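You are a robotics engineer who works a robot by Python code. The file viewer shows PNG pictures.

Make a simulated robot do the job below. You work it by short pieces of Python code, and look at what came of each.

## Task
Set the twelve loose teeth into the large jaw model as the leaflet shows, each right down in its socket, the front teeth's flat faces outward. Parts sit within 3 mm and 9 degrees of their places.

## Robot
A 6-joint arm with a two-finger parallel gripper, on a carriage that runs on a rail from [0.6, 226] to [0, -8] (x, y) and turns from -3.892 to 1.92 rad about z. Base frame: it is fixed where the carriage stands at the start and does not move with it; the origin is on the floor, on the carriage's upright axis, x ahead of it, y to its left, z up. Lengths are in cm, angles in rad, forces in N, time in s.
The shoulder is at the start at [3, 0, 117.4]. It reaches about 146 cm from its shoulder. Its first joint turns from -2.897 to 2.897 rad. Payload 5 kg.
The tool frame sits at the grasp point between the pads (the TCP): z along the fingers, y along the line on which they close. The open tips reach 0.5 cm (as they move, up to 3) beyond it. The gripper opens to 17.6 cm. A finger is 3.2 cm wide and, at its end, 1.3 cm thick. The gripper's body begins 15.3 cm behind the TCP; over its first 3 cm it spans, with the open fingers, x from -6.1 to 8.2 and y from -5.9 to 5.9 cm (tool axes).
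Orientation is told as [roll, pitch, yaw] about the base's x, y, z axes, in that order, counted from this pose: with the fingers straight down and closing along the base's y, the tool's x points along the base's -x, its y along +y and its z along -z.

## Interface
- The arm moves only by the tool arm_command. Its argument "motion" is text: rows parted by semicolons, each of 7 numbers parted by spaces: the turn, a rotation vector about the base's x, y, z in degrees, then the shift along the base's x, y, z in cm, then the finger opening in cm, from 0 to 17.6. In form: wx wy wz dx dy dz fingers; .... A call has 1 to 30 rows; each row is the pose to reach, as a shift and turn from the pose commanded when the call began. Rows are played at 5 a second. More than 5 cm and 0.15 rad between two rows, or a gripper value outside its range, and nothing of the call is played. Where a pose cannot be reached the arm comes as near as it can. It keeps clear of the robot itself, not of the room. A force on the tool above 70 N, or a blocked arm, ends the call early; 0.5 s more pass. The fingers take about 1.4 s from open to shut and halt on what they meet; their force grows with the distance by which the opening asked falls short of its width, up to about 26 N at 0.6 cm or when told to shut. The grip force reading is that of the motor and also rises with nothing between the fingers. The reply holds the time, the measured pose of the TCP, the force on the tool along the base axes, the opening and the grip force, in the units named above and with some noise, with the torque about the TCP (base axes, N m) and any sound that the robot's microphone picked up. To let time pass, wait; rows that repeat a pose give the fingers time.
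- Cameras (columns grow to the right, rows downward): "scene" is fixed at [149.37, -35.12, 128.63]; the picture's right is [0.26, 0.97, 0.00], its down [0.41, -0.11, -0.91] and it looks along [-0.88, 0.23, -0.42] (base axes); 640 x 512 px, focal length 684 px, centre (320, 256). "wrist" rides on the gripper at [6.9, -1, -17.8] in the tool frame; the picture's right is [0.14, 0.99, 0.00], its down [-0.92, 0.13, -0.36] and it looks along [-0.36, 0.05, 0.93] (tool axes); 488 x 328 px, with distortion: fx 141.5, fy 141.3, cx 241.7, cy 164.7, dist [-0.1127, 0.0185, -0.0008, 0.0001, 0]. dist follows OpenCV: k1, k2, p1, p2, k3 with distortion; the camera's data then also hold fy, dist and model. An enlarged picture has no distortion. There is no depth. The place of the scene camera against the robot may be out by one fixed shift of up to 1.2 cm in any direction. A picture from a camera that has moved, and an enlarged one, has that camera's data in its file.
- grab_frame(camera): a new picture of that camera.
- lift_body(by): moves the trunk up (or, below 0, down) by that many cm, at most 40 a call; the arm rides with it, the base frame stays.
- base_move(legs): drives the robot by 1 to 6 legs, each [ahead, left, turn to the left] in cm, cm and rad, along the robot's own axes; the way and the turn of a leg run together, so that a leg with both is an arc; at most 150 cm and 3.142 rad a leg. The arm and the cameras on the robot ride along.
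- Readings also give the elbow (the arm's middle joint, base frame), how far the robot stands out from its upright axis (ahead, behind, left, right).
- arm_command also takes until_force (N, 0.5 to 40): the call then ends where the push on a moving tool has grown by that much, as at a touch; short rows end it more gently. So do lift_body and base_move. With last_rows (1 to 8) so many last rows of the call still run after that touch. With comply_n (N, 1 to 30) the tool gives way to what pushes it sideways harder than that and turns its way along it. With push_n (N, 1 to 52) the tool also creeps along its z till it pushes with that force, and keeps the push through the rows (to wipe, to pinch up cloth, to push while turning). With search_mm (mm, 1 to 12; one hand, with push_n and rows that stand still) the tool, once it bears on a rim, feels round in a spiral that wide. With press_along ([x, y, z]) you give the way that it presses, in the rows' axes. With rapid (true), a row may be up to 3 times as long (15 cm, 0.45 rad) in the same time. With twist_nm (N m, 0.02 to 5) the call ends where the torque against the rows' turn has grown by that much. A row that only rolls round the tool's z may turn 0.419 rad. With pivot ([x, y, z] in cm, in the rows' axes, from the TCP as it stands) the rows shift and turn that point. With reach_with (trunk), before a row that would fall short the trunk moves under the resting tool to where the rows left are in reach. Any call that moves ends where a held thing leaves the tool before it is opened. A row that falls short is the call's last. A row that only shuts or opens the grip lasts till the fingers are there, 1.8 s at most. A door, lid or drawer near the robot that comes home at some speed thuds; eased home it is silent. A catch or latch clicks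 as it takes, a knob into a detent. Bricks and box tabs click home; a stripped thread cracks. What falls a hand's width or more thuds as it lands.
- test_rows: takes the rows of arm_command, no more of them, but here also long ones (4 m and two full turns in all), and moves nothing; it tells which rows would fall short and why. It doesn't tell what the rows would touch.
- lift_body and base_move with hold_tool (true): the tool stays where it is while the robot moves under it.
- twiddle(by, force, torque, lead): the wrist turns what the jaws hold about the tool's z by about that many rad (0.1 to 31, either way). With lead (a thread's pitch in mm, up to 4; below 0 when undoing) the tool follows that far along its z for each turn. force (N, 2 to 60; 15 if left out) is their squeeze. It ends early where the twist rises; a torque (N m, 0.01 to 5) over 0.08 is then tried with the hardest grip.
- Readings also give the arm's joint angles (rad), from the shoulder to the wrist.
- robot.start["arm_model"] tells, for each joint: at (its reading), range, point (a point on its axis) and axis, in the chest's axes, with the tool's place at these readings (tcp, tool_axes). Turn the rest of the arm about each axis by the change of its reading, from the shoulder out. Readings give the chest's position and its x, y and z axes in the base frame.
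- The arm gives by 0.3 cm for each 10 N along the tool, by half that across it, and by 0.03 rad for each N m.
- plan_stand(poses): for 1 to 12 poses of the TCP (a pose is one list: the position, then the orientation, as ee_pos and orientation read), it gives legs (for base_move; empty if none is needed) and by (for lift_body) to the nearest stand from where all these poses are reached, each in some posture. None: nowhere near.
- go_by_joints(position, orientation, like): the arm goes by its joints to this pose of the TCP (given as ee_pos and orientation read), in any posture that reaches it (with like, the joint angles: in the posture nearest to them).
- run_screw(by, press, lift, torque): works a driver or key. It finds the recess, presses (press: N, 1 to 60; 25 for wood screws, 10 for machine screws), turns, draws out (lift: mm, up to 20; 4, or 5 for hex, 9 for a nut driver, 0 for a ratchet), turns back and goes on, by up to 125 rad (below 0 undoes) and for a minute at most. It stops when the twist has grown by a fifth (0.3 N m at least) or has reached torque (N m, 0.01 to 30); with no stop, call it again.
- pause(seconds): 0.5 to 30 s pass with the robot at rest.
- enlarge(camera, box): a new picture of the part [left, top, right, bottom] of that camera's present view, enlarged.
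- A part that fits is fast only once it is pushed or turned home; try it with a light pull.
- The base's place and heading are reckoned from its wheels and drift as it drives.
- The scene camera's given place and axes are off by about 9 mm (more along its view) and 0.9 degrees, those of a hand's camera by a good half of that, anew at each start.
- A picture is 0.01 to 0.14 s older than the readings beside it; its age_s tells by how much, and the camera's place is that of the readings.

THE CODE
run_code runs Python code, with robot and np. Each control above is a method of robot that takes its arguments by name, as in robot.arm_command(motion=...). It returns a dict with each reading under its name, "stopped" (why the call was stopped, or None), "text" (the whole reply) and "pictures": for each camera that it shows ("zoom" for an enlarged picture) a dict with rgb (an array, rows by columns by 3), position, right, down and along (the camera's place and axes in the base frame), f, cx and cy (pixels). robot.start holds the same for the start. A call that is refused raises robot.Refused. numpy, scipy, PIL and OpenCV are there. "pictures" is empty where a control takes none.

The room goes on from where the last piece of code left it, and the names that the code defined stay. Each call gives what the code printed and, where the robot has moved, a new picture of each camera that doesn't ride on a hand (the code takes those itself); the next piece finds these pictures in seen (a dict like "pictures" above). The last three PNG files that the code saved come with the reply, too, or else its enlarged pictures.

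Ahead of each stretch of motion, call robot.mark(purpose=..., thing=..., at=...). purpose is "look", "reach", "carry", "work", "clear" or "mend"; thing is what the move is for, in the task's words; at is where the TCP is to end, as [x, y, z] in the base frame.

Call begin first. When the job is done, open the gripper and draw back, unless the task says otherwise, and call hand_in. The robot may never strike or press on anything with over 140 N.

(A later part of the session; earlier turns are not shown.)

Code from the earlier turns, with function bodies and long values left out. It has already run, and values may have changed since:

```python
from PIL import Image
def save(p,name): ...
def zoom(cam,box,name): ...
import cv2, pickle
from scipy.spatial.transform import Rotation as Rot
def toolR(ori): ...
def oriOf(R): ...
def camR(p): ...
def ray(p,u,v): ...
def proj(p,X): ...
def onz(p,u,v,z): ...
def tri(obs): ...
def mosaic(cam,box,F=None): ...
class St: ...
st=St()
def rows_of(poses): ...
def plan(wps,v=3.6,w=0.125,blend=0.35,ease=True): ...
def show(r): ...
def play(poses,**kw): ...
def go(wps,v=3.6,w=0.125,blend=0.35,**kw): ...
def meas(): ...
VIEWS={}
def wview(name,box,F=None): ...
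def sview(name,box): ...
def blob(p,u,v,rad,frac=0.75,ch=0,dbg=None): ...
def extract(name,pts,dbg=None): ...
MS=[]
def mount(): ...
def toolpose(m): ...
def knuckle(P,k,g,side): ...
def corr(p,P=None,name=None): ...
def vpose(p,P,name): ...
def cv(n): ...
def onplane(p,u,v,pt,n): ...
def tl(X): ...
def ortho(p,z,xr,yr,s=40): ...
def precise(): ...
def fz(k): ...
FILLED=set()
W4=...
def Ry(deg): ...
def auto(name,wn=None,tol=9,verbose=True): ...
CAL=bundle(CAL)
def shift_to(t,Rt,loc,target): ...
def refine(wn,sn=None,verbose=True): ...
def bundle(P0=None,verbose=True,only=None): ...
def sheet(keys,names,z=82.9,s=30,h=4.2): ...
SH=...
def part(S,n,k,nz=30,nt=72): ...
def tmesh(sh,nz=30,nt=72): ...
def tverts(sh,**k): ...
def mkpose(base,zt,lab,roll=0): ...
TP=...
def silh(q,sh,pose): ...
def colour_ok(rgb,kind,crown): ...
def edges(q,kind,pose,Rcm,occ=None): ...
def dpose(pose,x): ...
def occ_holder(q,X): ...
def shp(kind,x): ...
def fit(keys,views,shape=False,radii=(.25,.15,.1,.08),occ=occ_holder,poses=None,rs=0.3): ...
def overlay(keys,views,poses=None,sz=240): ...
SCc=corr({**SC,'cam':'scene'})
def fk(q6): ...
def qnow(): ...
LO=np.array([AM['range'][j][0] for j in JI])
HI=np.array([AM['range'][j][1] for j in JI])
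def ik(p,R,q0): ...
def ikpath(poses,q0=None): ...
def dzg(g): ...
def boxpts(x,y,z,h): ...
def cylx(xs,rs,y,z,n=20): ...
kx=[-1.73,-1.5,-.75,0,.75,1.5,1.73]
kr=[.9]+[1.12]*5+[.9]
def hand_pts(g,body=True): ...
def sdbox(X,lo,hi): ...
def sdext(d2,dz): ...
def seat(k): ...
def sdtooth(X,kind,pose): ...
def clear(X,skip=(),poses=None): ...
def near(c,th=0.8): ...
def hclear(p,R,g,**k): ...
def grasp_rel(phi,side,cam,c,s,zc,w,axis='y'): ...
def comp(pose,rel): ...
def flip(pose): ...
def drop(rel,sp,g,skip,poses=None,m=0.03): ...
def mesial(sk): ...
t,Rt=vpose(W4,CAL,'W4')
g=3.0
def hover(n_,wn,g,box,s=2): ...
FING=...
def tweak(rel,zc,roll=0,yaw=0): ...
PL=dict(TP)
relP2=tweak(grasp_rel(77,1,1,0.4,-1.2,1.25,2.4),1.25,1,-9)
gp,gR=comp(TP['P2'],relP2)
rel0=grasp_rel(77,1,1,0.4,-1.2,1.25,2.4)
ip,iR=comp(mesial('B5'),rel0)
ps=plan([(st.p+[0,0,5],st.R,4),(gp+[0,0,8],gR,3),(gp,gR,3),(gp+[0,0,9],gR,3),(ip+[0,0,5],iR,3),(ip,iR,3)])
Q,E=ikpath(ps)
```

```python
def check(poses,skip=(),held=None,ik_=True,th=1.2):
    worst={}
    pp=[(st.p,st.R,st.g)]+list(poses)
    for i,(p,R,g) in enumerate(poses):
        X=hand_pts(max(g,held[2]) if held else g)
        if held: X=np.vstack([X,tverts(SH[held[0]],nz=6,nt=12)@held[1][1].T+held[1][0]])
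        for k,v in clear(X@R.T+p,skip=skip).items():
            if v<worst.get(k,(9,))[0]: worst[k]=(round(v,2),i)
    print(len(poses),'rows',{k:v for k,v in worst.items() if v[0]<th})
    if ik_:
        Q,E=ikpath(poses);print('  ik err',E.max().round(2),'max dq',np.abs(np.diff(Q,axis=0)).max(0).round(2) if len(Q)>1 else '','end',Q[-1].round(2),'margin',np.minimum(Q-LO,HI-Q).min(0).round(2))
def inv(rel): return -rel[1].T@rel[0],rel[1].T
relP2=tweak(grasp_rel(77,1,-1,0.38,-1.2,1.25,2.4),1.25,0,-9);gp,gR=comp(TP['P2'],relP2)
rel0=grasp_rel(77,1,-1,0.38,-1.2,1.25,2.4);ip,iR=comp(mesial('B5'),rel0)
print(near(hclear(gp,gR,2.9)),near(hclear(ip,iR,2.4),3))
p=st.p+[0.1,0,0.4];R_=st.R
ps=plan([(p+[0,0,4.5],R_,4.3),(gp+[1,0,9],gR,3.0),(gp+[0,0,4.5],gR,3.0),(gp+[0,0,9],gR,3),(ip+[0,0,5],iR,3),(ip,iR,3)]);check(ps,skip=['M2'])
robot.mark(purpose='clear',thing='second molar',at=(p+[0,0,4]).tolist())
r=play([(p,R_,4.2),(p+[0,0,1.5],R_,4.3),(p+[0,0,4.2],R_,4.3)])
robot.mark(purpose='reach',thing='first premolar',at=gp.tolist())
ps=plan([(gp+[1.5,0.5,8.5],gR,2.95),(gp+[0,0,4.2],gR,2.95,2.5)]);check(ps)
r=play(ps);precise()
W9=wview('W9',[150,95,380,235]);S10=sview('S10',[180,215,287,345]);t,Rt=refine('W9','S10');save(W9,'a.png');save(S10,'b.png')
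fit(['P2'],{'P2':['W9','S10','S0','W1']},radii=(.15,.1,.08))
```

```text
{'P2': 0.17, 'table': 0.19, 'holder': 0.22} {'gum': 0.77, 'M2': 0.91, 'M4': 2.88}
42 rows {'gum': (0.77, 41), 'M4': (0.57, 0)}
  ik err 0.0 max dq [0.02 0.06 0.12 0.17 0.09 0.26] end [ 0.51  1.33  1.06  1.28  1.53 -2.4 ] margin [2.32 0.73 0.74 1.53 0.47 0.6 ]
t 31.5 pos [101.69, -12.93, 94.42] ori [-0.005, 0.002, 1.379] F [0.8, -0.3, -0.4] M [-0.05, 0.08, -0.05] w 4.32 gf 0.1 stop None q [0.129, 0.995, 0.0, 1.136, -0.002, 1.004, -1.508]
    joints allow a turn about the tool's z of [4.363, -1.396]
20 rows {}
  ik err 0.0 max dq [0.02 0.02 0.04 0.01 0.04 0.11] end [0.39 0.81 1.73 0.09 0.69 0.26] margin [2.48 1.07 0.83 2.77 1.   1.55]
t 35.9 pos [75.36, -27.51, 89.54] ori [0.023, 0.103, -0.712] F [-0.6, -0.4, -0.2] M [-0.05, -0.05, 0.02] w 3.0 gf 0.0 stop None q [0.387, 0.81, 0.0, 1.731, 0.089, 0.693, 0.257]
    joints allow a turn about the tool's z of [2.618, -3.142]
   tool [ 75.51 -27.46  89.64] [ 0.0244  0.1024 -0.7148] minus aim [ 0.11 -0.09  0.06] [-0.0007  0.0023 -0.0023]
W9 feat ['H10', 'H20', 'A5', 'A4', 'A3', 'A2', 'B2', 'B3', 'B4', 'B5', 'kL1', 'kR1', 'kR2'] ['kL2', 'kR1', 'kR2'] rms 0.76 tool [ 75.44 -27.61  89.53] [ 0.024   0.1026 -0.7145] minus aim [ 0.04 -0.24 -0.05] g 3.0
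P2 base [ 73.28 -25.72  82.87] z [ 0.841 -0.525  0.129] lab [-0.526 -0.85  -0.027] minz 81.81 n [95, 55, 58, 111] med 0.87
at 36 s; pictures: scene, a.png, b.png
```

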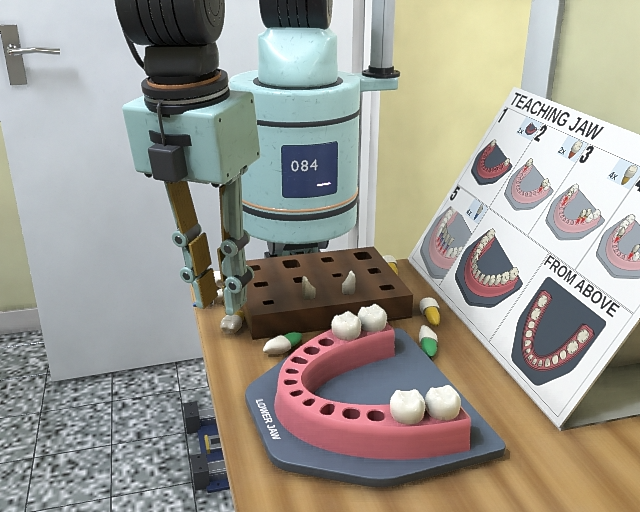

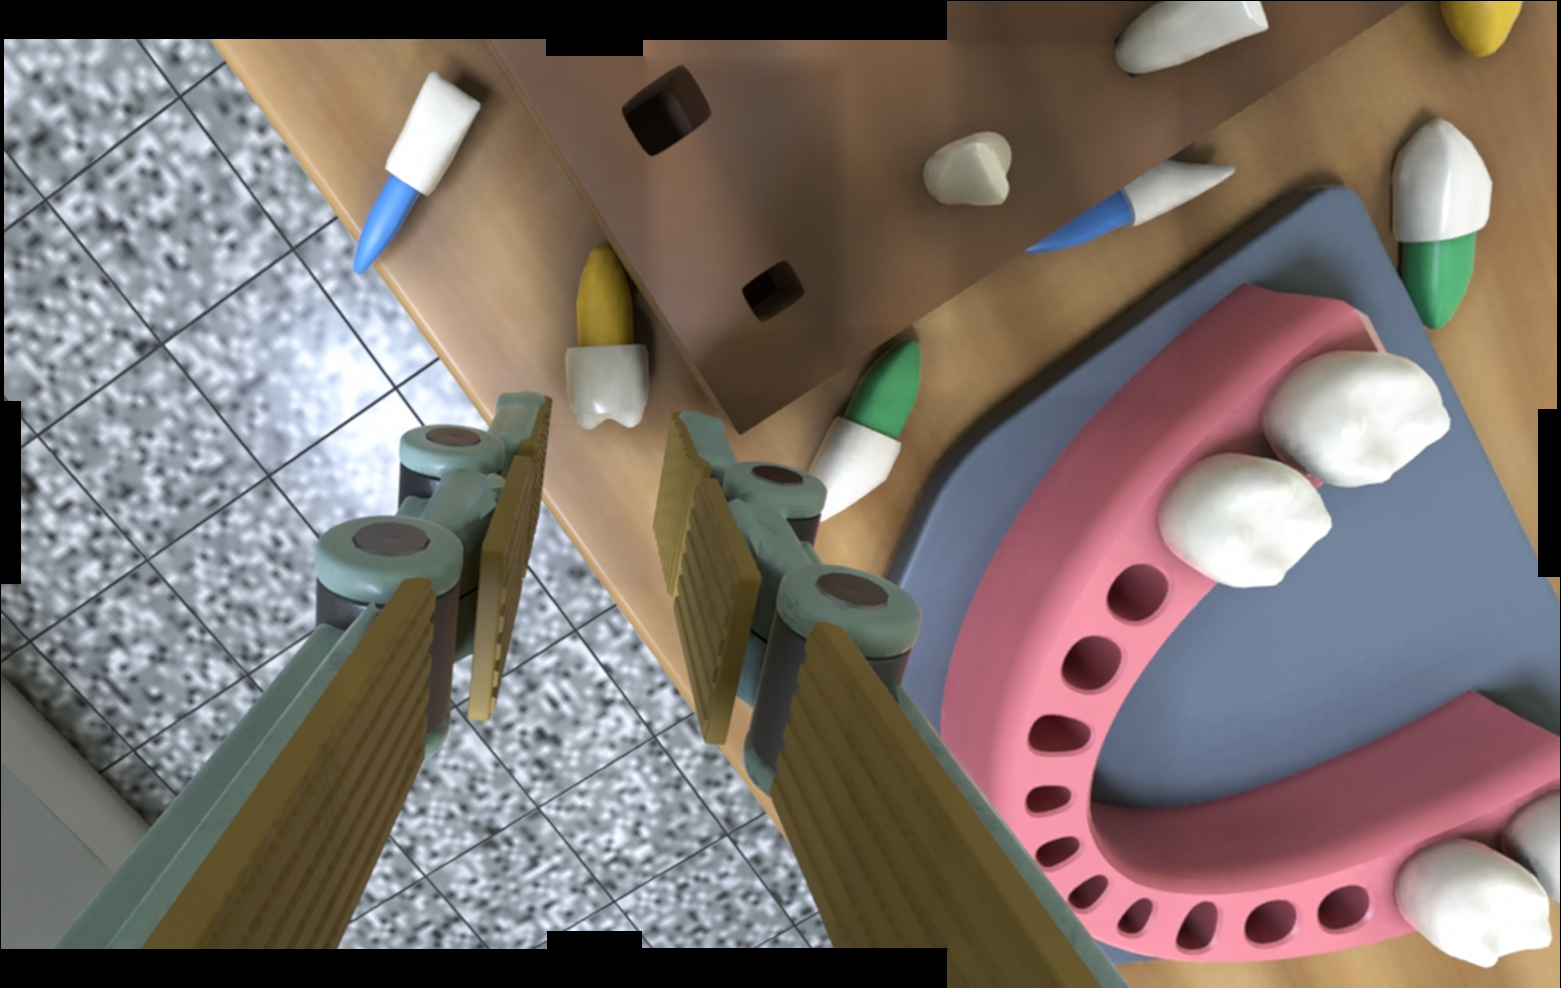

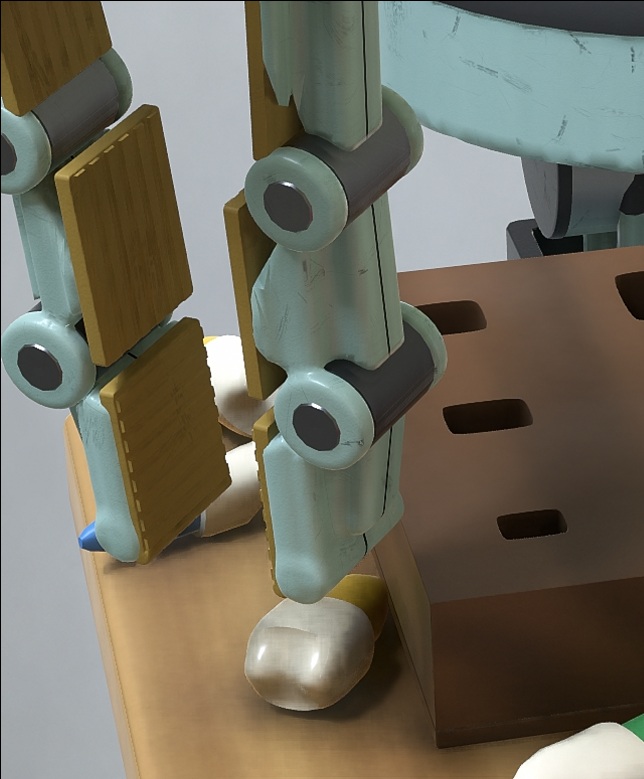

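```python
NL=[10]
def look(wbox=(150,95,350,235)):
    NL[0]+=1;wn,sn='W%d'%NL[0],'S%d'%NL[0]
    p,R=meas();u,v=proj(SCc,p+R@[0,0,0.5]);wview(wn,list(wbox));sview(sn,[u-75,v-75,u+75,v+75])
    m=VIEWS[wn];MS.append((m['R'].T@(m['position']-m['tcp']),m['R'].T@camR(m)))
    t,Rt=refine(wn,sn);st.wn,st.sn,st.t,st.Rt=wn,sn,t,Rt;return t,Rt
def adopt():
    "take the seen position as the present aim, so that later moves carry the correction"
    st.p=st.t.copy()
def pics(name='a.png',at=None,hw=(260,260)):
    X=st.t+st.Rt@[0,0,2.5] if at is None else at;out=[]
    for n_ in(st.wn,st.sn):
        q=cv(n_);u,v=proj(q,X);s=1.3 if n_[0]=='W' else 1.
        out.append(cv2.warpAffine(q['rgb'],np.array([[s,0,hw[0]-s*u],[0,s,hw[1]-s*v]]),(2*hw[0],2*hw[1]),flags=cv2.INTER_CUBIC))
    Image.fromarray(np.hstack(out)).save(name)
st.t=t;adopt()
gp,gR=comp(TP['P2'],relP2);gR=st.R
r=go([(gp+[0,0,3.2],gR,2.95),(gp+[0,0,1.4],gR,2.95)],v=1.0,until_force=4)
look();print(near(hclear(st.t,st.Rt,3.0)));adopt()
if not r['stopped']:
    r=go([(gp,gR,2.95)],v=0.5,until_force=4)
    look();print(near(hclear(st.t,st.Rt,3.0)))
pics()
```

```text
(aim resynced)
t 37.4 pos [75.34, -27.23, 88.12] ori [0.023, 0.105, -0.712] F [-0.4, -1.2, -0.7] M [0.0, -0.03, 0.0] w 3.0 gf 0.2 stop stopped in row 3: the force on the tool changed by as much as was asked; the commanded pose now lies on the row's line, as far along as the tool got q [0.384, 0.826, 0.0, 1.738, 0.093, 0.672, 0.257]
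    joints allow a turn about the tool's z of [2.618, -3.142]
    stopped in row 3 the force on the tool changed by as much as was asked; the commanded pose now lies on the row's line, as far along as the tool got
W11 feat ['H10', 'H20', 'A5', 'A4', 'A3', 'A2', 'kL1', 'kR1', 'kR2'] ['kL1', 'kL2', 'kR1', 'kR2'] rms 0.45 tool [ 75.33 -27.2   88.15] [ 0.0238  0.104  -0.7144] minus aim [-0.01  0.03  0.03] g 3.0
{'holder': 0.1}
at 37 s; pictures: scene, a.png
```

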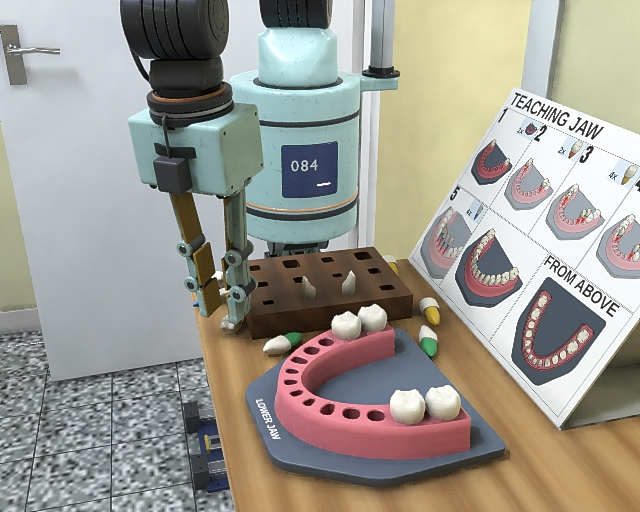

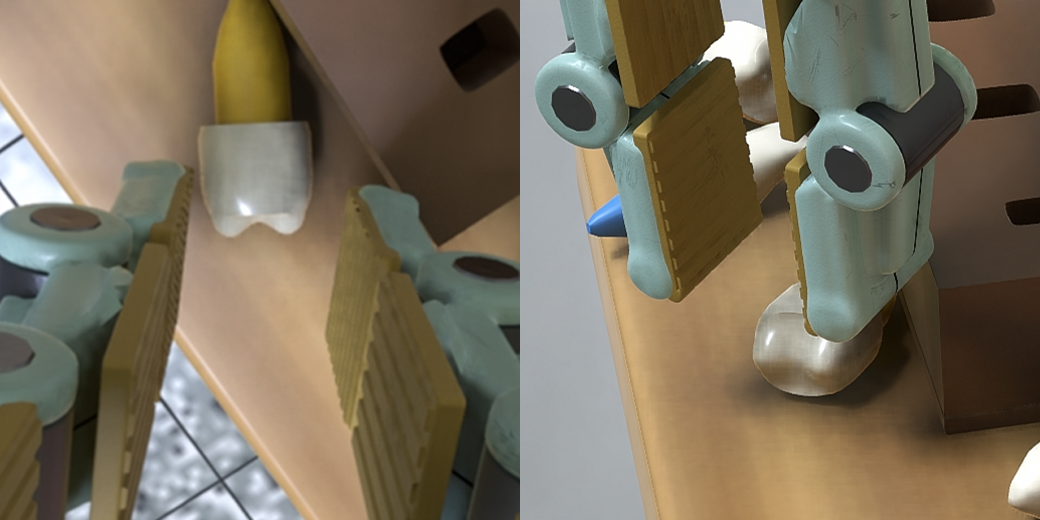

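```python
FING=np.vstack([FING,boxpts((-1.6,1.6),(.3,1.33),(2.0,3.0),.5)])
gR=st.R;gp2=gp+[0,-0.08,0];print(near(hclear(gp2,gR,3.0)))
r=go([(gp2+[0,0.03,2.55],gR,2.95),(gp2+[0,0.03,1.4],gR,2.95)],v=0.5,until_force=4)
look();print(near(hclear(st.t,st.Rt,3.0)));print(st.t-gp2,near(hclear([*st.t[:2],gp2[2]],st.Rt,3.0)))
pics()
```

```text
{'holder': 0.15, 'table': 0.17, 'P2': 0.21}
t 38.6 pos [75.33, -27.4, 86.66] ori [0.023, 0.105, -0.712] F [-0.5, 0.6, -0.3] M [0.02, 0.03, 0.0] w 3.0 gf 0.1 stop None q [0.387, 0.843, 0.0, 1.735, 0.094, 0.656, 0.251]
    joints allow a turn about the tool's z of [2.618, -3.142]
W12 feat ['H20', 'A5', 'A4', 'A3', 'kL1', 'kR1', 'kR2'] ['kL1', 'kL2', 'kR1', 'kR2'] rms 0.83 tool [ 75.42 -27.47  86.7 ] [ 0.0255  0.1032 -0.7148] minus aim [ 0.06 -0.02 -0.08] g 3.01
{'holder': 0.14, 'P2': 0.51}
[0.06168757 0.01439926 1.31967635] {'holder': 0.14, 'table': 0.17, 'P2': 0.27}
at 39 s; pictures: scene, a.png
```

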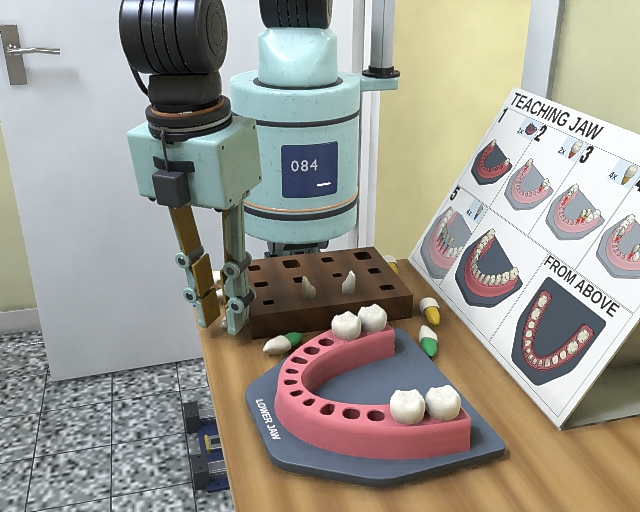

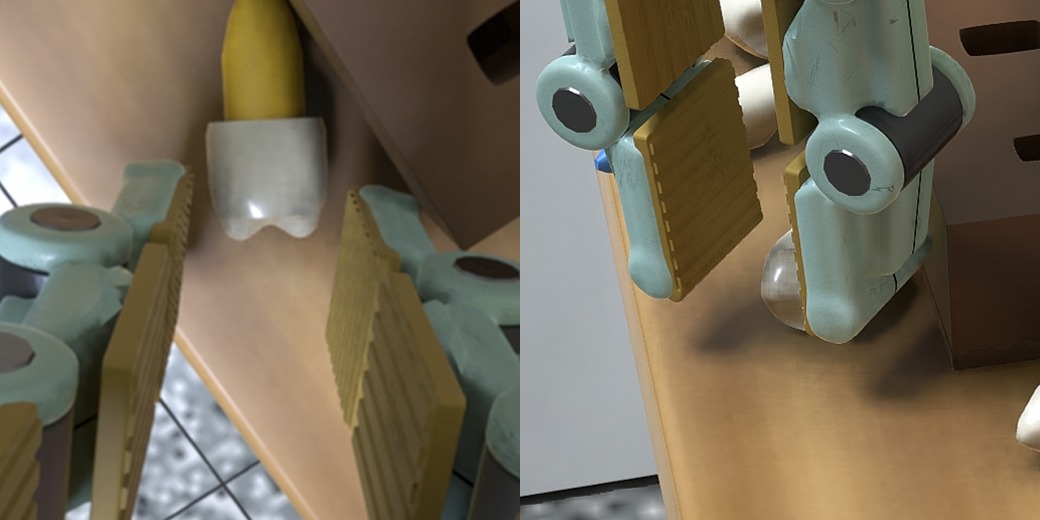

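```python
p=st.p+[-0.05,0,gp2[2]-st.t[2]]
r=go([(p,gR,2.95)],v=0.5,until_force=4)
look();print(near(hclear(st.t,st.Rt,3.0)))
def padedge(k):
    b,R=TP[k];return [(R.T@(st.t+st.Rt@[x,y,2.95]-b)).round(2) for x in(1.6,-1.6) for y in(-st.last['grip_width']/2,st.last['grip_width']/2)]
print(padedge('P2'))
if not r['stopped']:
    p=st.p+gR[:,0]*[1,1,0]*0.22
    r=play([(p,gR,2.65),(p,gR,1.7),(p,gR,1.7)])
    look();print(padedge('P2'))
pics()
```

```text
t 39.9 pos [75.48, -27.4, 85.49] ori [0.025, 0.104, -0.716] F [0.2, 0.9, -0.2] M [0.05, 0.02, -0.03] w 3.0 gf 0.1 stop None q [0.387, 0.86, 0.0, 1.733, 0.096, 0.642, 0.25]
    joints allow a turn about the tool's z of [2.618, -3.142]
W13 feat ['H20', 'A5', 'A4', 'A3', 'A2', 'kL1', 'kL2', 'kR1', 'kR2'] ['kL1', 'kL2', 'kR1', 'kR2'] rms 0.66 tool [ 75.51 -27.5   85.36] [ 0.0241  0.1049 -0.7144] minus aim [ 0.2  -0.05 -0.1 ] g 3.01
{'table': 0.15, 'holder': 0.17, 'P2': 0.27}
[array([-0.36,  1.46,  0.68]), array([-0.44, -1.5 ,  1.16]), array([-1.09,  1.98,  3.76]), array([-1.16, -0.98,  4.24])]
t 40.7 pos [75.24, -27.26, 85.35] ori [0.025, 0.103, -0.716] F [-0.1, 0.4, 0.2] M [-0.01, 0.01, 0.01] w 2.48 gf 24.9 stop None q [0.386, 0.859, 0.0, 1.742, 0.096, 0.635, 0.25]
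    mean force [-0.51, -0.13, 0.27]
    joints allow a turn about the tool's z of [2.618, -3.142]
W14 feat ['H20', 'A5', 'A4', 'A3', 'A2', 'kL1', 'kL2', 'kR1', 'kR2'] ['kL1', 'kL2', 'kR1', 'kR2'] rms 0.53 tool [ 75.29 -27.33  85.38] [ 0.0234  0.1055 -0.7145] minus aim [ 0.14 -0.02 -0.08] g 2.37
[array([-0.32,  1.18,  0.45]), array([-0.38, -1.27,  0.84]), array([-1.04,  1.69,  3.52]), array([-1.1 , -0.75,  3.92])]
at 41 s; pictures: scene, a.png
```

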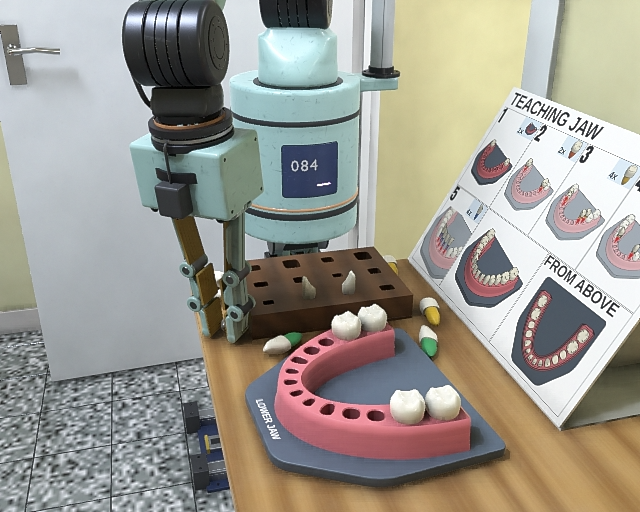

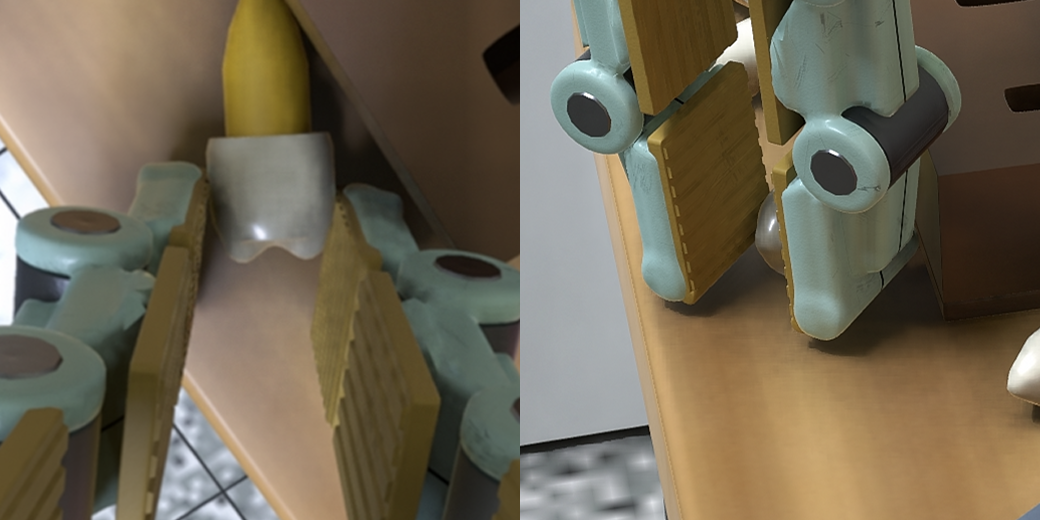

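```python
def occ_hand(q,X):
    o=st.Rt.T@(q['position']-st.t);d=(X-st.t)@st.Rt-o;g=st.gw;m=np.zeros(len(X),bool)
    for s in(-1,1):
        ys=sorted([s*(g/2+0.06),s*(g/2+1.5)]);lo=np.array([-1.66,ys[0],-9]);hi=np.array([1.66,ys[1],3.1+dzg(g)])
        a=(lo-o)/d;b=(hi-o)/d;t0=np.minimum(a,b).max(1);t1=np.maximum(a,b).min(1);m|=(t0<t1)&(t0<1)
    return m|occ_holder(q,X)
def rel_now(k): return st.Rt.T@(TP[k][0]-st.t),st.Rt.T@TP[k][1]
def inhand(k,radii=(.3,.2,.12,.08,.08),predict=True):
    st.gw=VIEWS[st.wn]['g']+CAL['v'+st.wn][6]
    if predict: TP[k]=comp((st.t,st.Rt),st.held)
    v={k:[st.wn,st.sn]};fit([k],v,radii=radii,occ=occ_hand,rs=0.1);new=rel_now(k)
    if predict: print('  moved in hand',(new[0]-st.held[0]).round(2),np.degrees(Rot.from_matrix(st.held[1].T@new[1]).as_rotvec()).round(1))
    st.held=new;print('  in hand: base',new[0].round(2),'axis',new[1][:,2].round(3),'lab',new[1][:,1].round(3))
    overlay([k],v,sz=400).save('b.png')
st.held=rel_now('P2');inhand('P2')
robot.mark(purpose='carry',thing='first premolar',at=ip.tolist())
p=st.p.copy()
r=go([(p+[0.15,-0.35,0.8],gR,1.7,0.9),(p+[0.8,-0.5,6.5],gR,1.7)],v=2.2)
look();inhand('P2');pics()
```

```text
P2 base [ 73.21 -25.65  82.94] z [ 0.852 -0.518  0.078] lab [-0.522 -0.852  0.036] minz 81.94 n [78, 14] med 0.72
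  moved in hand [ 0.11  0.01 -0.06] [ 0.7 -2.9 -3.6]
  in hand: base [ 2.4  -0.15  2.7 ] axis [-0.969  0.171 -0.177] lab [-0.16  -0.984 -0.076]
t 42.2 pos [75.94, -27.7, 91.84] ori [0.026, 0.107, -0.714] F [-0.3, -0.3, 0.1] M [0.03, 0.03, 0.0] w 2.48 gf 25.4 stop None q [0.387, 0.789, 0.0, 1.71, 0.084, 0.737, 0.264]
    joints allow a turn about the tool's z of [2.618, -3.142]
W15 feat ['H10', 'H20', 'A5', 'A4', 'A3', 'A2', 'A1', 'B1', 'B2', 'B3', 'B4', 'B5', 'kL1', 'kR1', 'kR2'] ['kL1', 'kL2', 'kR1', 'kR2'] rms 0.59 tool [ 75.96 -27.78  91.91] [ 0.0216  0.1046 -0.7142] minus aim [ 0.02  0.03 -0.05] g 2.37
P2 base [ 73.9 -26.1  89.5] z [ 0.856 -0.513  0.07 ] lab [-0.514 -0.858  0.002] minz 88.5 n [99, 22] med 0.68
  moved in hand [-0.01  0.01 -0.03] [ 0.3 -0.5  2.1]
  in hand: base [ 2.39 -0.14  2.67] axis [-0.97   0.177 -0.168] lab [-0.172 -0.984 -0.041]
at 42 s; pictures: scene, b.png, a.png
```

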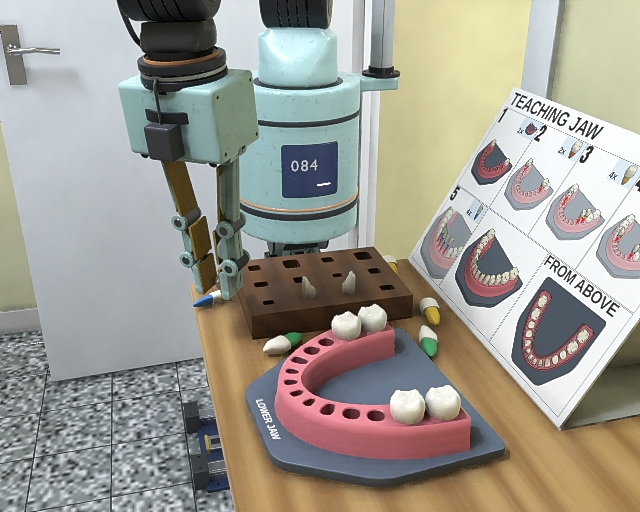

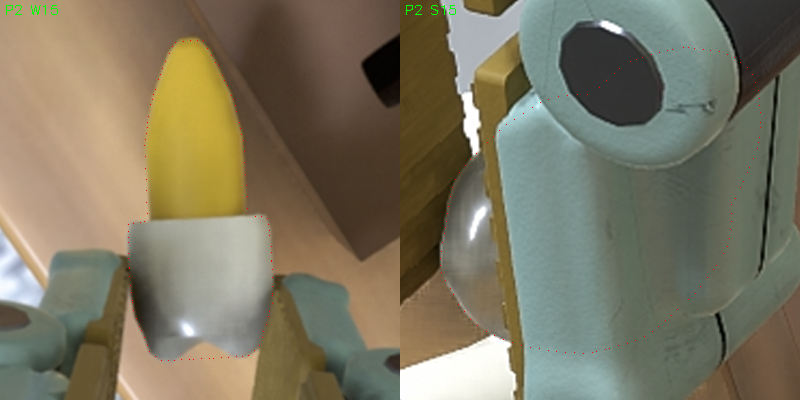

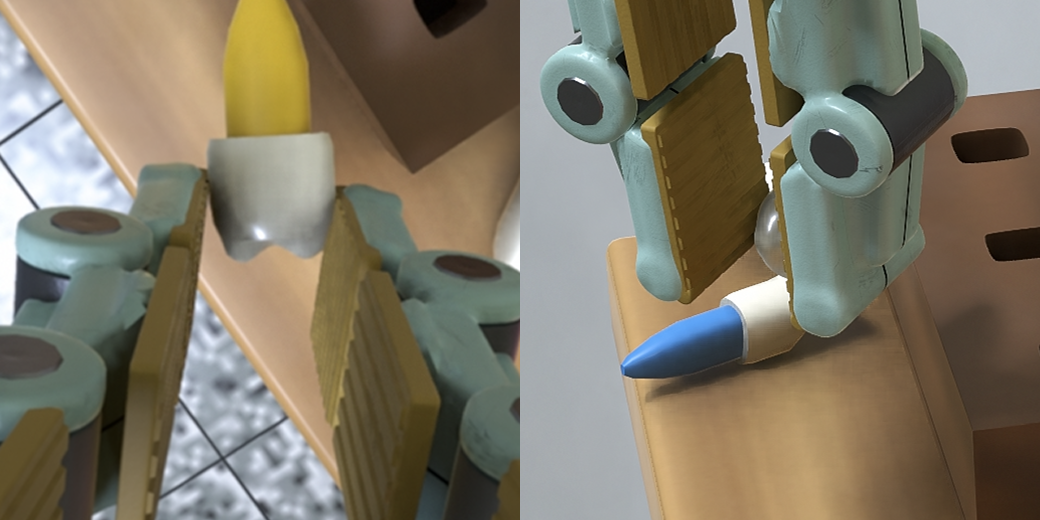

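```python
def target(sp,h=0): p,R=comp(sp,inv(st.held));return p+[0,0,h],R
sp=mesial('B5');ip,iR=target(sp);print(ip,near(hclear(ip,iR,2.4,skip=['P2']),3))
ps=plan([(ip+[-3,-1.5,6.5],iR,1.7),(ip+[0,0,3.8],iR,1.7,2.2)]);check(ps,skip=['P2'],held=('P',st.held,2.4),th=2.5)
print(robot.test_rows(motion=rows_of(ps))['text'])
```

```text
[100.3955283  -18.2421972   89.40929953] {'gum': 0.49, 'M2': 0.94, 'M4': 2.92}
21 rows {'gum': (0.89, 20), 'M2': (0.64, 20)}
  ik err 0.0 max dq [0.02 0.06 0.11 0.17 0.09 0.25] end [ 0.51  1.34  0.99  1.29  1.62 -2.18] margin [2.29 0.72 0.77 1.57 0.38 0.79]
every row is in reach
at 42 s; pictures: scene
```

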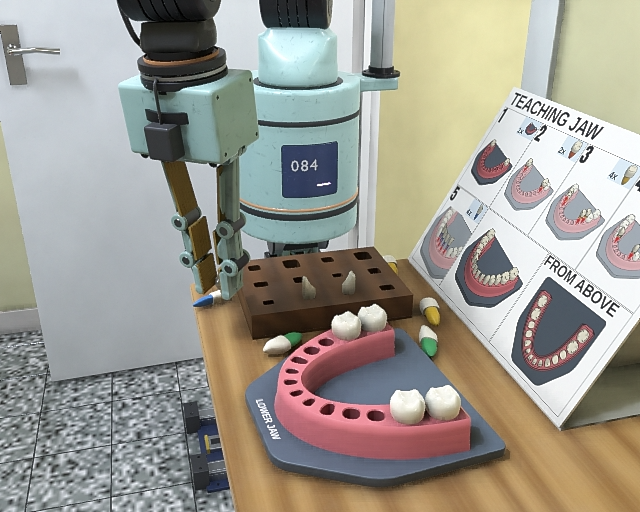

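```python
r=play(ps)
look();inhand('P2');pics()
def err(k,sp):
    b,R=TP[k];print('  tooth vs seat: base',(b-sp[0]).round(2),'tip',(b-2.9*R[:,2]-sp[0]).round(2),'rot deg',np.degrees(Rot.from_matrix(R@sp[1].T).as_rotvec()).round(1))
err('P2',sp)
```

```text
t 46.9 pos [100.56, -18.08, 93.12] ori [0.848, -1.326, 0.429] F [0.2, 0.2, -0.6] M [0.05, 0.0, -0.01] w 2.48 gf 24.8 stop None q [0.511, 1.346, 0.0, 0.986, 1.293, 1.625, -2.171]
    joints allow a turn about the tool's z of [5.061, -0.698]
W16 feat [] ['kL2', 'kR2'] rms 0.61 tool [100.59 -18.21  92.95] [ 0.8528 -1.325   0.4243] minus aim [ 0.19  0.03 -0.26] g 2.37
P2 base [100.91 -15.91  90.18] z [ 0.012 -0.018  1.   ] lab [ 0.964 -0.265 -0.017] minz 87.27 n [63, 22] med 0.8
  moved in hand [-0.    0.02  0.04] [-0.6  0.3  3. ]
  in hand: base [ 2.39 -0.13  2.71] axis [-0.971  0.166 -0.174] lab [-0.171 -0.985  0.013]
  tooth vs seat: base [0.17 0.1  3.56] tip [0.14 0.15 0.66] rot deg [1.  0.7 3. ]
at 47 s; pictures: scene, b.png, a.png
```

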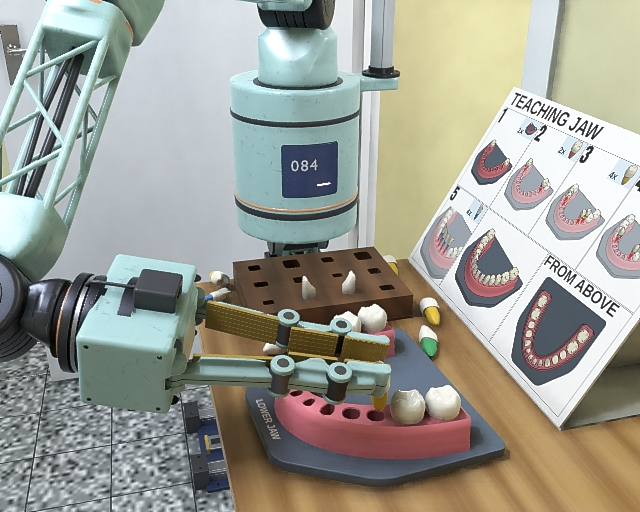

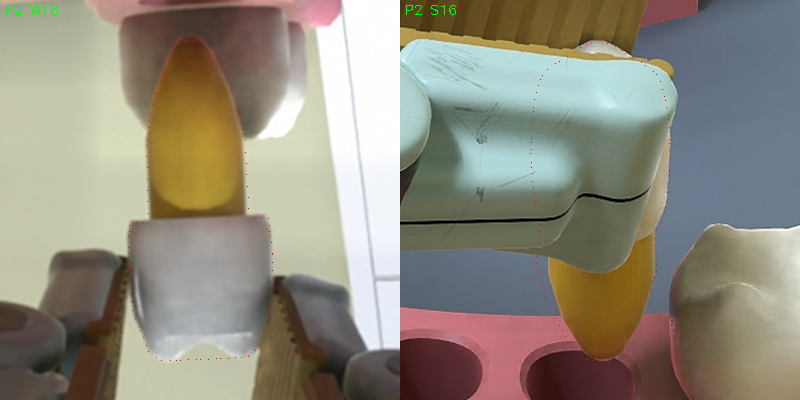

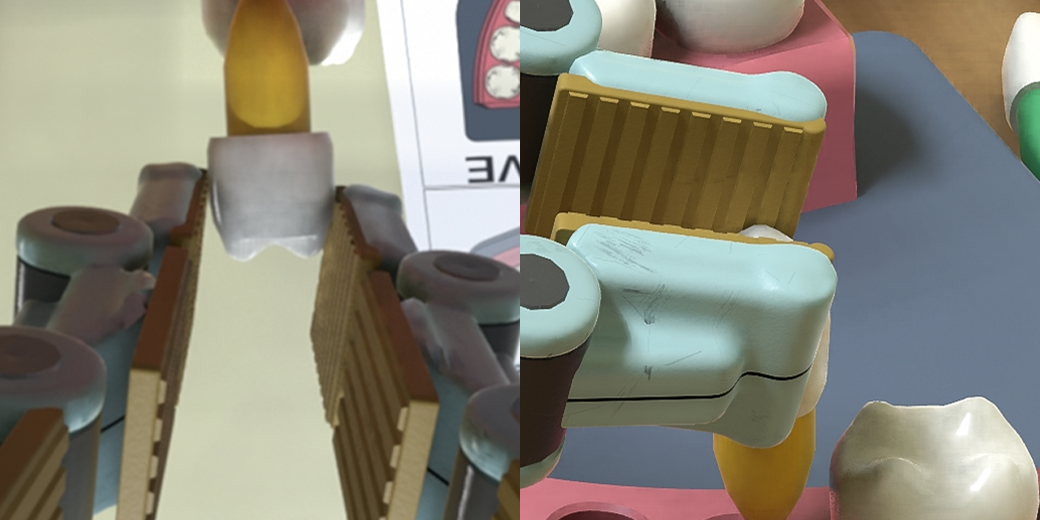

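```python
SH['P']['r'][:,1]=SH['P']['r'][:,2]=SH['P']['r'][:,3]=[0.83,0.82,0.69,0.45,0.23];SH['P']['n'][1]=2.4
def colour_ok(rgb,kind,crown):
    hsv=cv2.cvtColor(rgb.reshape(-1,1,3).astype(np.float32)/255,cv2.COLOR_RGB2HSV).reshape(*rgb.shape[:-1],3); H,S,V=hsv[...,0],hsv[...,1],hsv[...,2]
    white=(S<0.3)&(V>0.25)&~((H>100)&(H<260)&(S>0.09))
    root={'P':((H>37)&(H<60)&(S>0.6))|((H>28)&(H<60)&(S>0.72)),'C':(H>85)&(H<170)&(S>0.3),'I':(H>195)&(H<245)&(S>0.36),'M':(H<25)&(S>.6)}[kind]
    return np.where(crown[:,None],white,root)
inhand('P2',radii=(.15,.1,.08));err('P2',sp)
def aimfor(k,sp,gain=0.85,depth=1.0):
    b,R=TP[k];e=b-depth*R[:,2]-(sp[0]-[0,0,depth]);return st.p-e*[gain,gain,1]
p=aimfor('P2',sp);R_=st.R
r=go([(p+[0,0,2.8],R_,1.7),(p+[0,0,1.7],R_,1.7)],v=0.7,until_force=4)
look();inhand('P2',radii=(.15,.1,.08));err('P2',sp);pics(at=TP['P2'][0])
```

```text
P2 base [100.92 -15.9   90.19] z [ 0.006 -0.059  0.998] lab [ 0.93  -0.366 -0.027] minz 87.27 n [65, 34] med 0.59
  moved in hand [-0.01 -0.    0.02] [-0.4  2.3 -6.1]
  in hand: base [ 2.37 -0.13  2.73] axis [-0.964  0.16  -0.214] lab [-0.144 -0.986 -0.09 ]
  tooth vs seat: base [0.18 0.12 3.57] tip [0.17 0.29 0.67] rot deg [ 3.4  0.4 -3.1]
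t 48.2 pos [100.13, -18.42, 91.37] ori [0.847, -1.322, 0.428] F [0.4, -0.4, -0.3] M [-0.01, -0.01, -0.02] w 2.48 gf 25.4 stop None q [0.517, 1.363, 0.0, 0.981, 1.288, 1.623, -2.183]
    joints allow a turn about the tool's z of [5.061, -0.698]
W17 feat [] ['kL2', 'kR2'] rms 1.16 tool [100.26 -18.45  91.28] [ 0.8523 -1.3229  0.4231] minus aim [ 0.01 -0.06 -0.06] g 2.37
P2 base [100.57 -16.15  88.51] z [ 0.019 -0.041  0.999] lab [ 0.949 -0.315 -0.031] minz 85.6 n [54, 26] med 0.55
  moved in hand [ 0.01  0.01 -0.01] [-0.3 -1.1  3.2]
  in hand: base [ 2.38 -0.11  2.71] axis [-0.969  0.154 -0.195] lab [-0.15  -0.988 -0.035]
  tooth vs seat: base [-0.17 -0.14  1.89] tip [-0.22 -0.02 -1.01] rot deg [2.3 1.1 0. ]
at 48 s; pictures: scene, b.png, a.png
```

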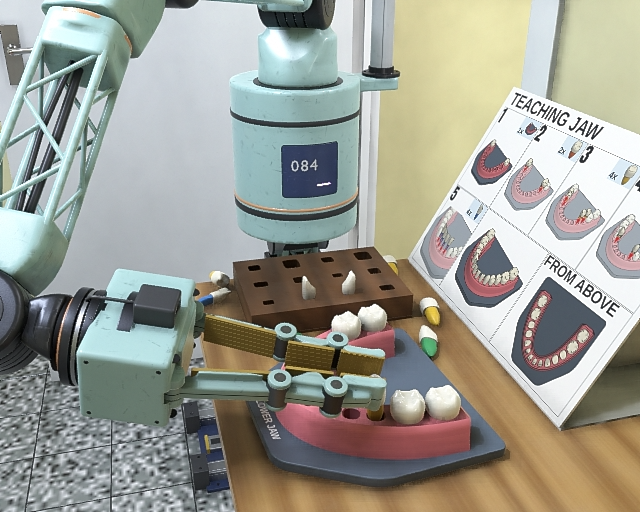

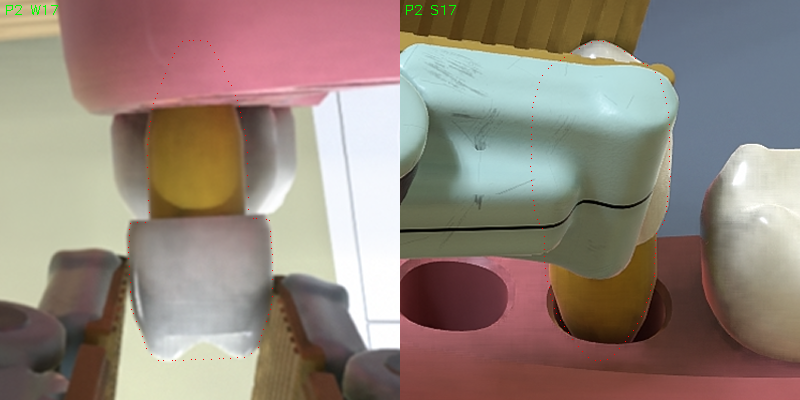

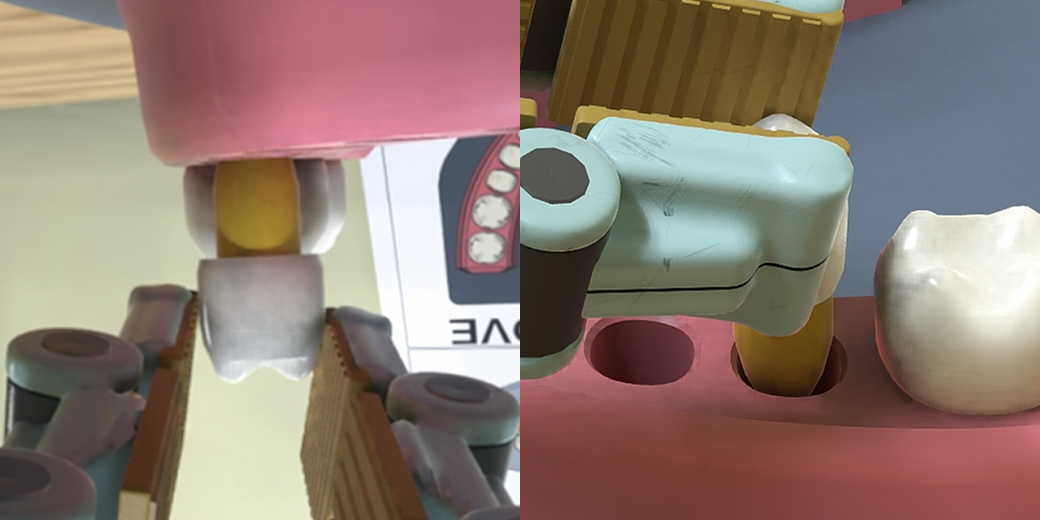

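```python
def pivot(p,R,c,rv):
    Q=Rot.from_rotvec(rv).as_matrix();return c+Q@(p-c),Q@R
p,R_=pivot(st.p,st.R,TP['P2'][0],np.radians([-1.8,-0.6,0]))
p=p+[0.09,0.09,-1.89]
r=go([(p+[0,0,1.5],R_,1.7),(p+[0,0,-0.25],R_,1.7)],v=0.4,until_force=6)
look();inhand('P2',radii=(.15,.1,.08));err('P2',sp);pics(at=TP['P2'][0])
```

```text
(aim resynced)
t 50.2 pos [100.33, -18.15, 89.57] ori [0.688, -1.313, 0.585] F [-0.6, 0.2, -0.7] M [0.03, 0.04, -0.03] w 2.48 gf 24.4 stop stopped in row 7: the force on the tool changed by as much as was asked; the commanded pose now lies on the row's line, as far along as the tool got q [0.511, 1.368, 0.0, 0.981, 1.269, 1.592, -2.21]
    joints allow a turn about the tool's z of [5.061, -0.698]
    stopped in row 7 the force on the tool changed by as much as was asked; the commanded pose now lies on the row's line, as far along as the tool got
W18 feat [] ['kL2', 'kR1', 'kR2'] rms 0.51 tool [100.46 -18.23  89.6 ] [ 0.6868 -1.314   0.5867] minus aim [ 0.13 -0.08  0.03] g 2.36
P2 base [100.83 -15.95  86.78] z [-0.019 -0.088  0.996] lab [ 0.926 -0.377 -0.016] minz 83.86 n [37, 11] med 0.6
  moved in hand [-0.05  0.01  0.09] [-0.3  5.2 -3.9]
  in hand: base [ 2.33 -0.11  2.81] axis [-0.947  0.152 -0.284] lab [-0.128 -0.987 -0.1  ]
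  tooth vs seat: base [0.09 0.06 0.16] tip [ 0.15  0.32 -2.73] rot deg [ 5.1 -0.9 -3.8]
at 50 s; pictures: scene, b.png, a.png
```

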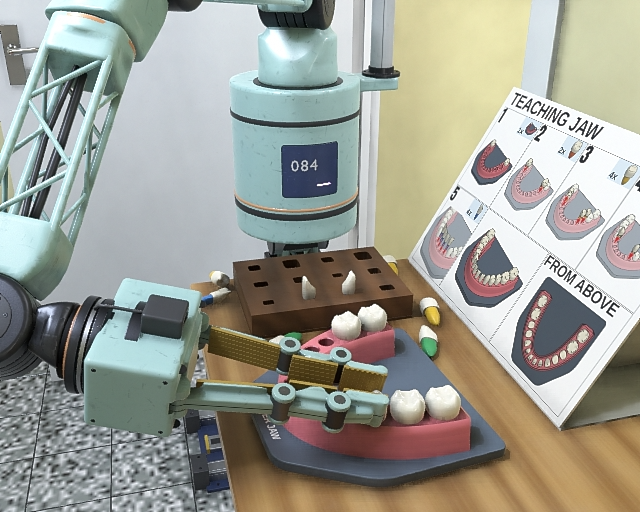

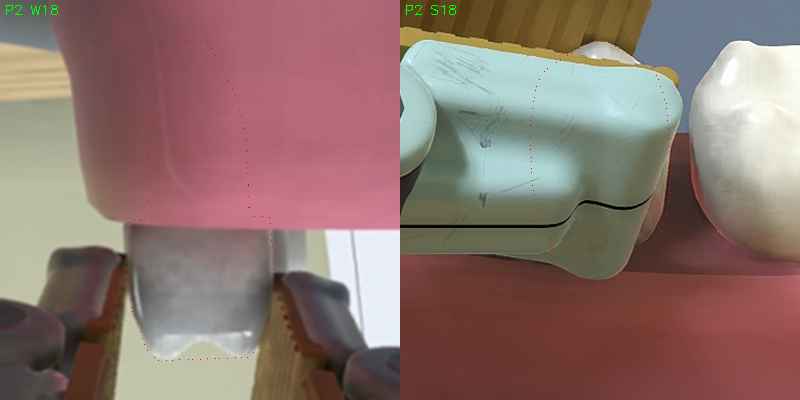

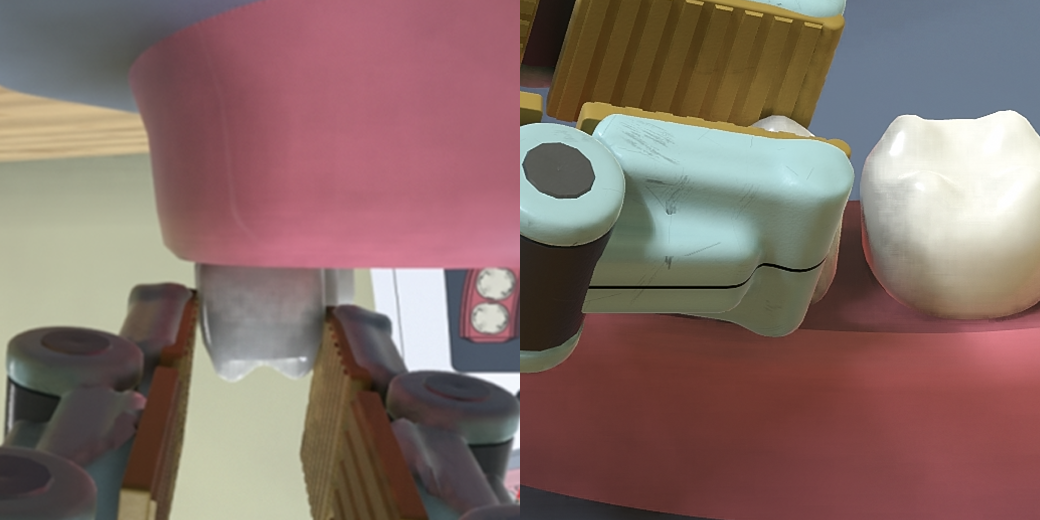

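```python
TP['P2']=sp;FILLED.add('B5')
fit(['P1'],{'P1':['W0','W1','W2','W3','W4','S0']},radii=(.15,.1,.08));print(TP['P1'][1][:,0])
for roll in(-40,-35,35,40):
    rel=tweak(grasp_rel(76,1,-1,0.35,1.15,-0.85,1.7),-0.85,roll,0);p,R=comp(TP['P1'],rel);print(roll,near(hclear(p,R,2.4)),np.degrees(oriOf(R)).round(1))
```

```text
P1 base [ 60.8  -26.05  83.04] z [0.942 0.232 0.243] lab [ 0.032 -0.781  0.624] minz 81.86 n [138, 101, 93, 76, 79, 69] med 0.82
[-0.33438356  0.57946536  0.74324123]
-40 {'holder': -2.23, 'leaflet': -2.18, 'table': -2.11, 'P4': -0.81, 'P1': 0.25} [-76.9 -11.2  -0.2]
-35 {'holder': -1.95, 'table': -1.74, 'leaflet': -1.42, 'P1': 0.25} [-72.1 -10.1   0.1]
35 {'table': 0.13, 'P1': 0.25} [-4.8 -0.1 12.7]
40 {'P1': 0.25, 'table': 0.3} [ 0.  -0.  13.9]
at 50 s; pictures: none, as the robot has not moved
```

```python
relP1=tweak(grasp_rel(77,1,-1,0.36,1.15,-0.85,1.7),-0.85,37,0);gp,gR=comp(TP['P1'],relP1);print(near(hclear(gp,gR,2.5)),near(hclear(gp,gR,1.72)))
p=st.p.copy();R_=st.R
robot.mark(purpose='clear',thing='first premolar',at=(p+[0,0,3.5]).tolist())
ps=[(p,R_,3.2),(p+[0,0,1.0]-0.3*R_[:,2],R_,3.2),(p+[0,0,3.2]-R_[:,2],R_,3.2)];check(ps)
r=play(ps)
robot.mark(purpose='reach',thing='second premolar',at=gp.tolist())
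ps=plan([(gp+[3,0,8.5],gR,2.5),(gp+[0,0,2.8],gR,2.5,2.5)]);check(ps,th=2)
r=play(ps);look((150,70,380,235));pics()
fit(['P1'],{'P1':[st.wn,'W0','W2','W3','S0']},radii=(.15,.1,.08))
save(sview('Sj',[330,360,437,446]),'b.png')
```

```text
{'table': 0.17, 'P1': 0.27} {'P1': 0.01, 'table': 0.25}
3 rows {'gum': (0.58, 0), 'P2': (0.32, 0), 'M2': (1.02, 0)}
  ik err 0.0 max dq [0.01 0.03 0.01 0.   0.01 0.01] end [ 0.52  1.33  1.    1.26  1.6  -2.19] margin [2.34 0.69 0.94 1.59 0.4  0.79]
t 51.7 pos [100.03, -19.13, 92.86] ori [0.682, -1.309, 0.591] F [0.5, 0.3, -0.2] M [0.02, 0.02, 0.09] w 3.18 gf 0.1 stop None q [0.522, 1.326, 0.0, 1.002, 1.26, 1.6, -2.192]
    joints allow a turn about the tool's z of [5.061, -0.698]
17 rows {'P2': (1.53, 0), 'holder': (0.82, 15), 'P1': (1.4, 16)}
  ik err 0.0 max dq [0.03 0.09 0.16 0.29 0.12 0.35] end [ 0.43  0.67  2.21 -0.14  0.22 -0.52] margin [2.3  0.78 0.35 1.62 0.46 0.78]
t 55.5 pos [58.58, -26.58, 88.31] ori [-0.048, -0.026, 0.231] F [0.1, -0.4, 0.3] M [-0.02, 0.02, 0.01] w 2.57 gf 0.0 stop None q [0.433, 0.665, 0.0, 2.218, -0.106, 0.211, -0.559]
    joints allow a turn about the tool's z of [3.491, -2.443]
W19 feat ['H02', 'H10', 'kL1', 'kL2', 'kR1', 'kR2'] ['kL1', 'kL2', 'kR1', 'kR2'] rms 0.49 tool [ 58.63 -26.58  88.16] [-0.047  -0.0252  0.2303] minus aim [-0.18 -0.18  0.1 ] g 2.55
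P1 base [ 60.8  -26.05  83.04] z [0.943 0.231 0.238] lab [ 0.025 -0.765  0.644] minz 81.87 n [117, 137, 92, 76, 70] med 0.82
at 56 s; pictures: scene, a.png, b.png
```

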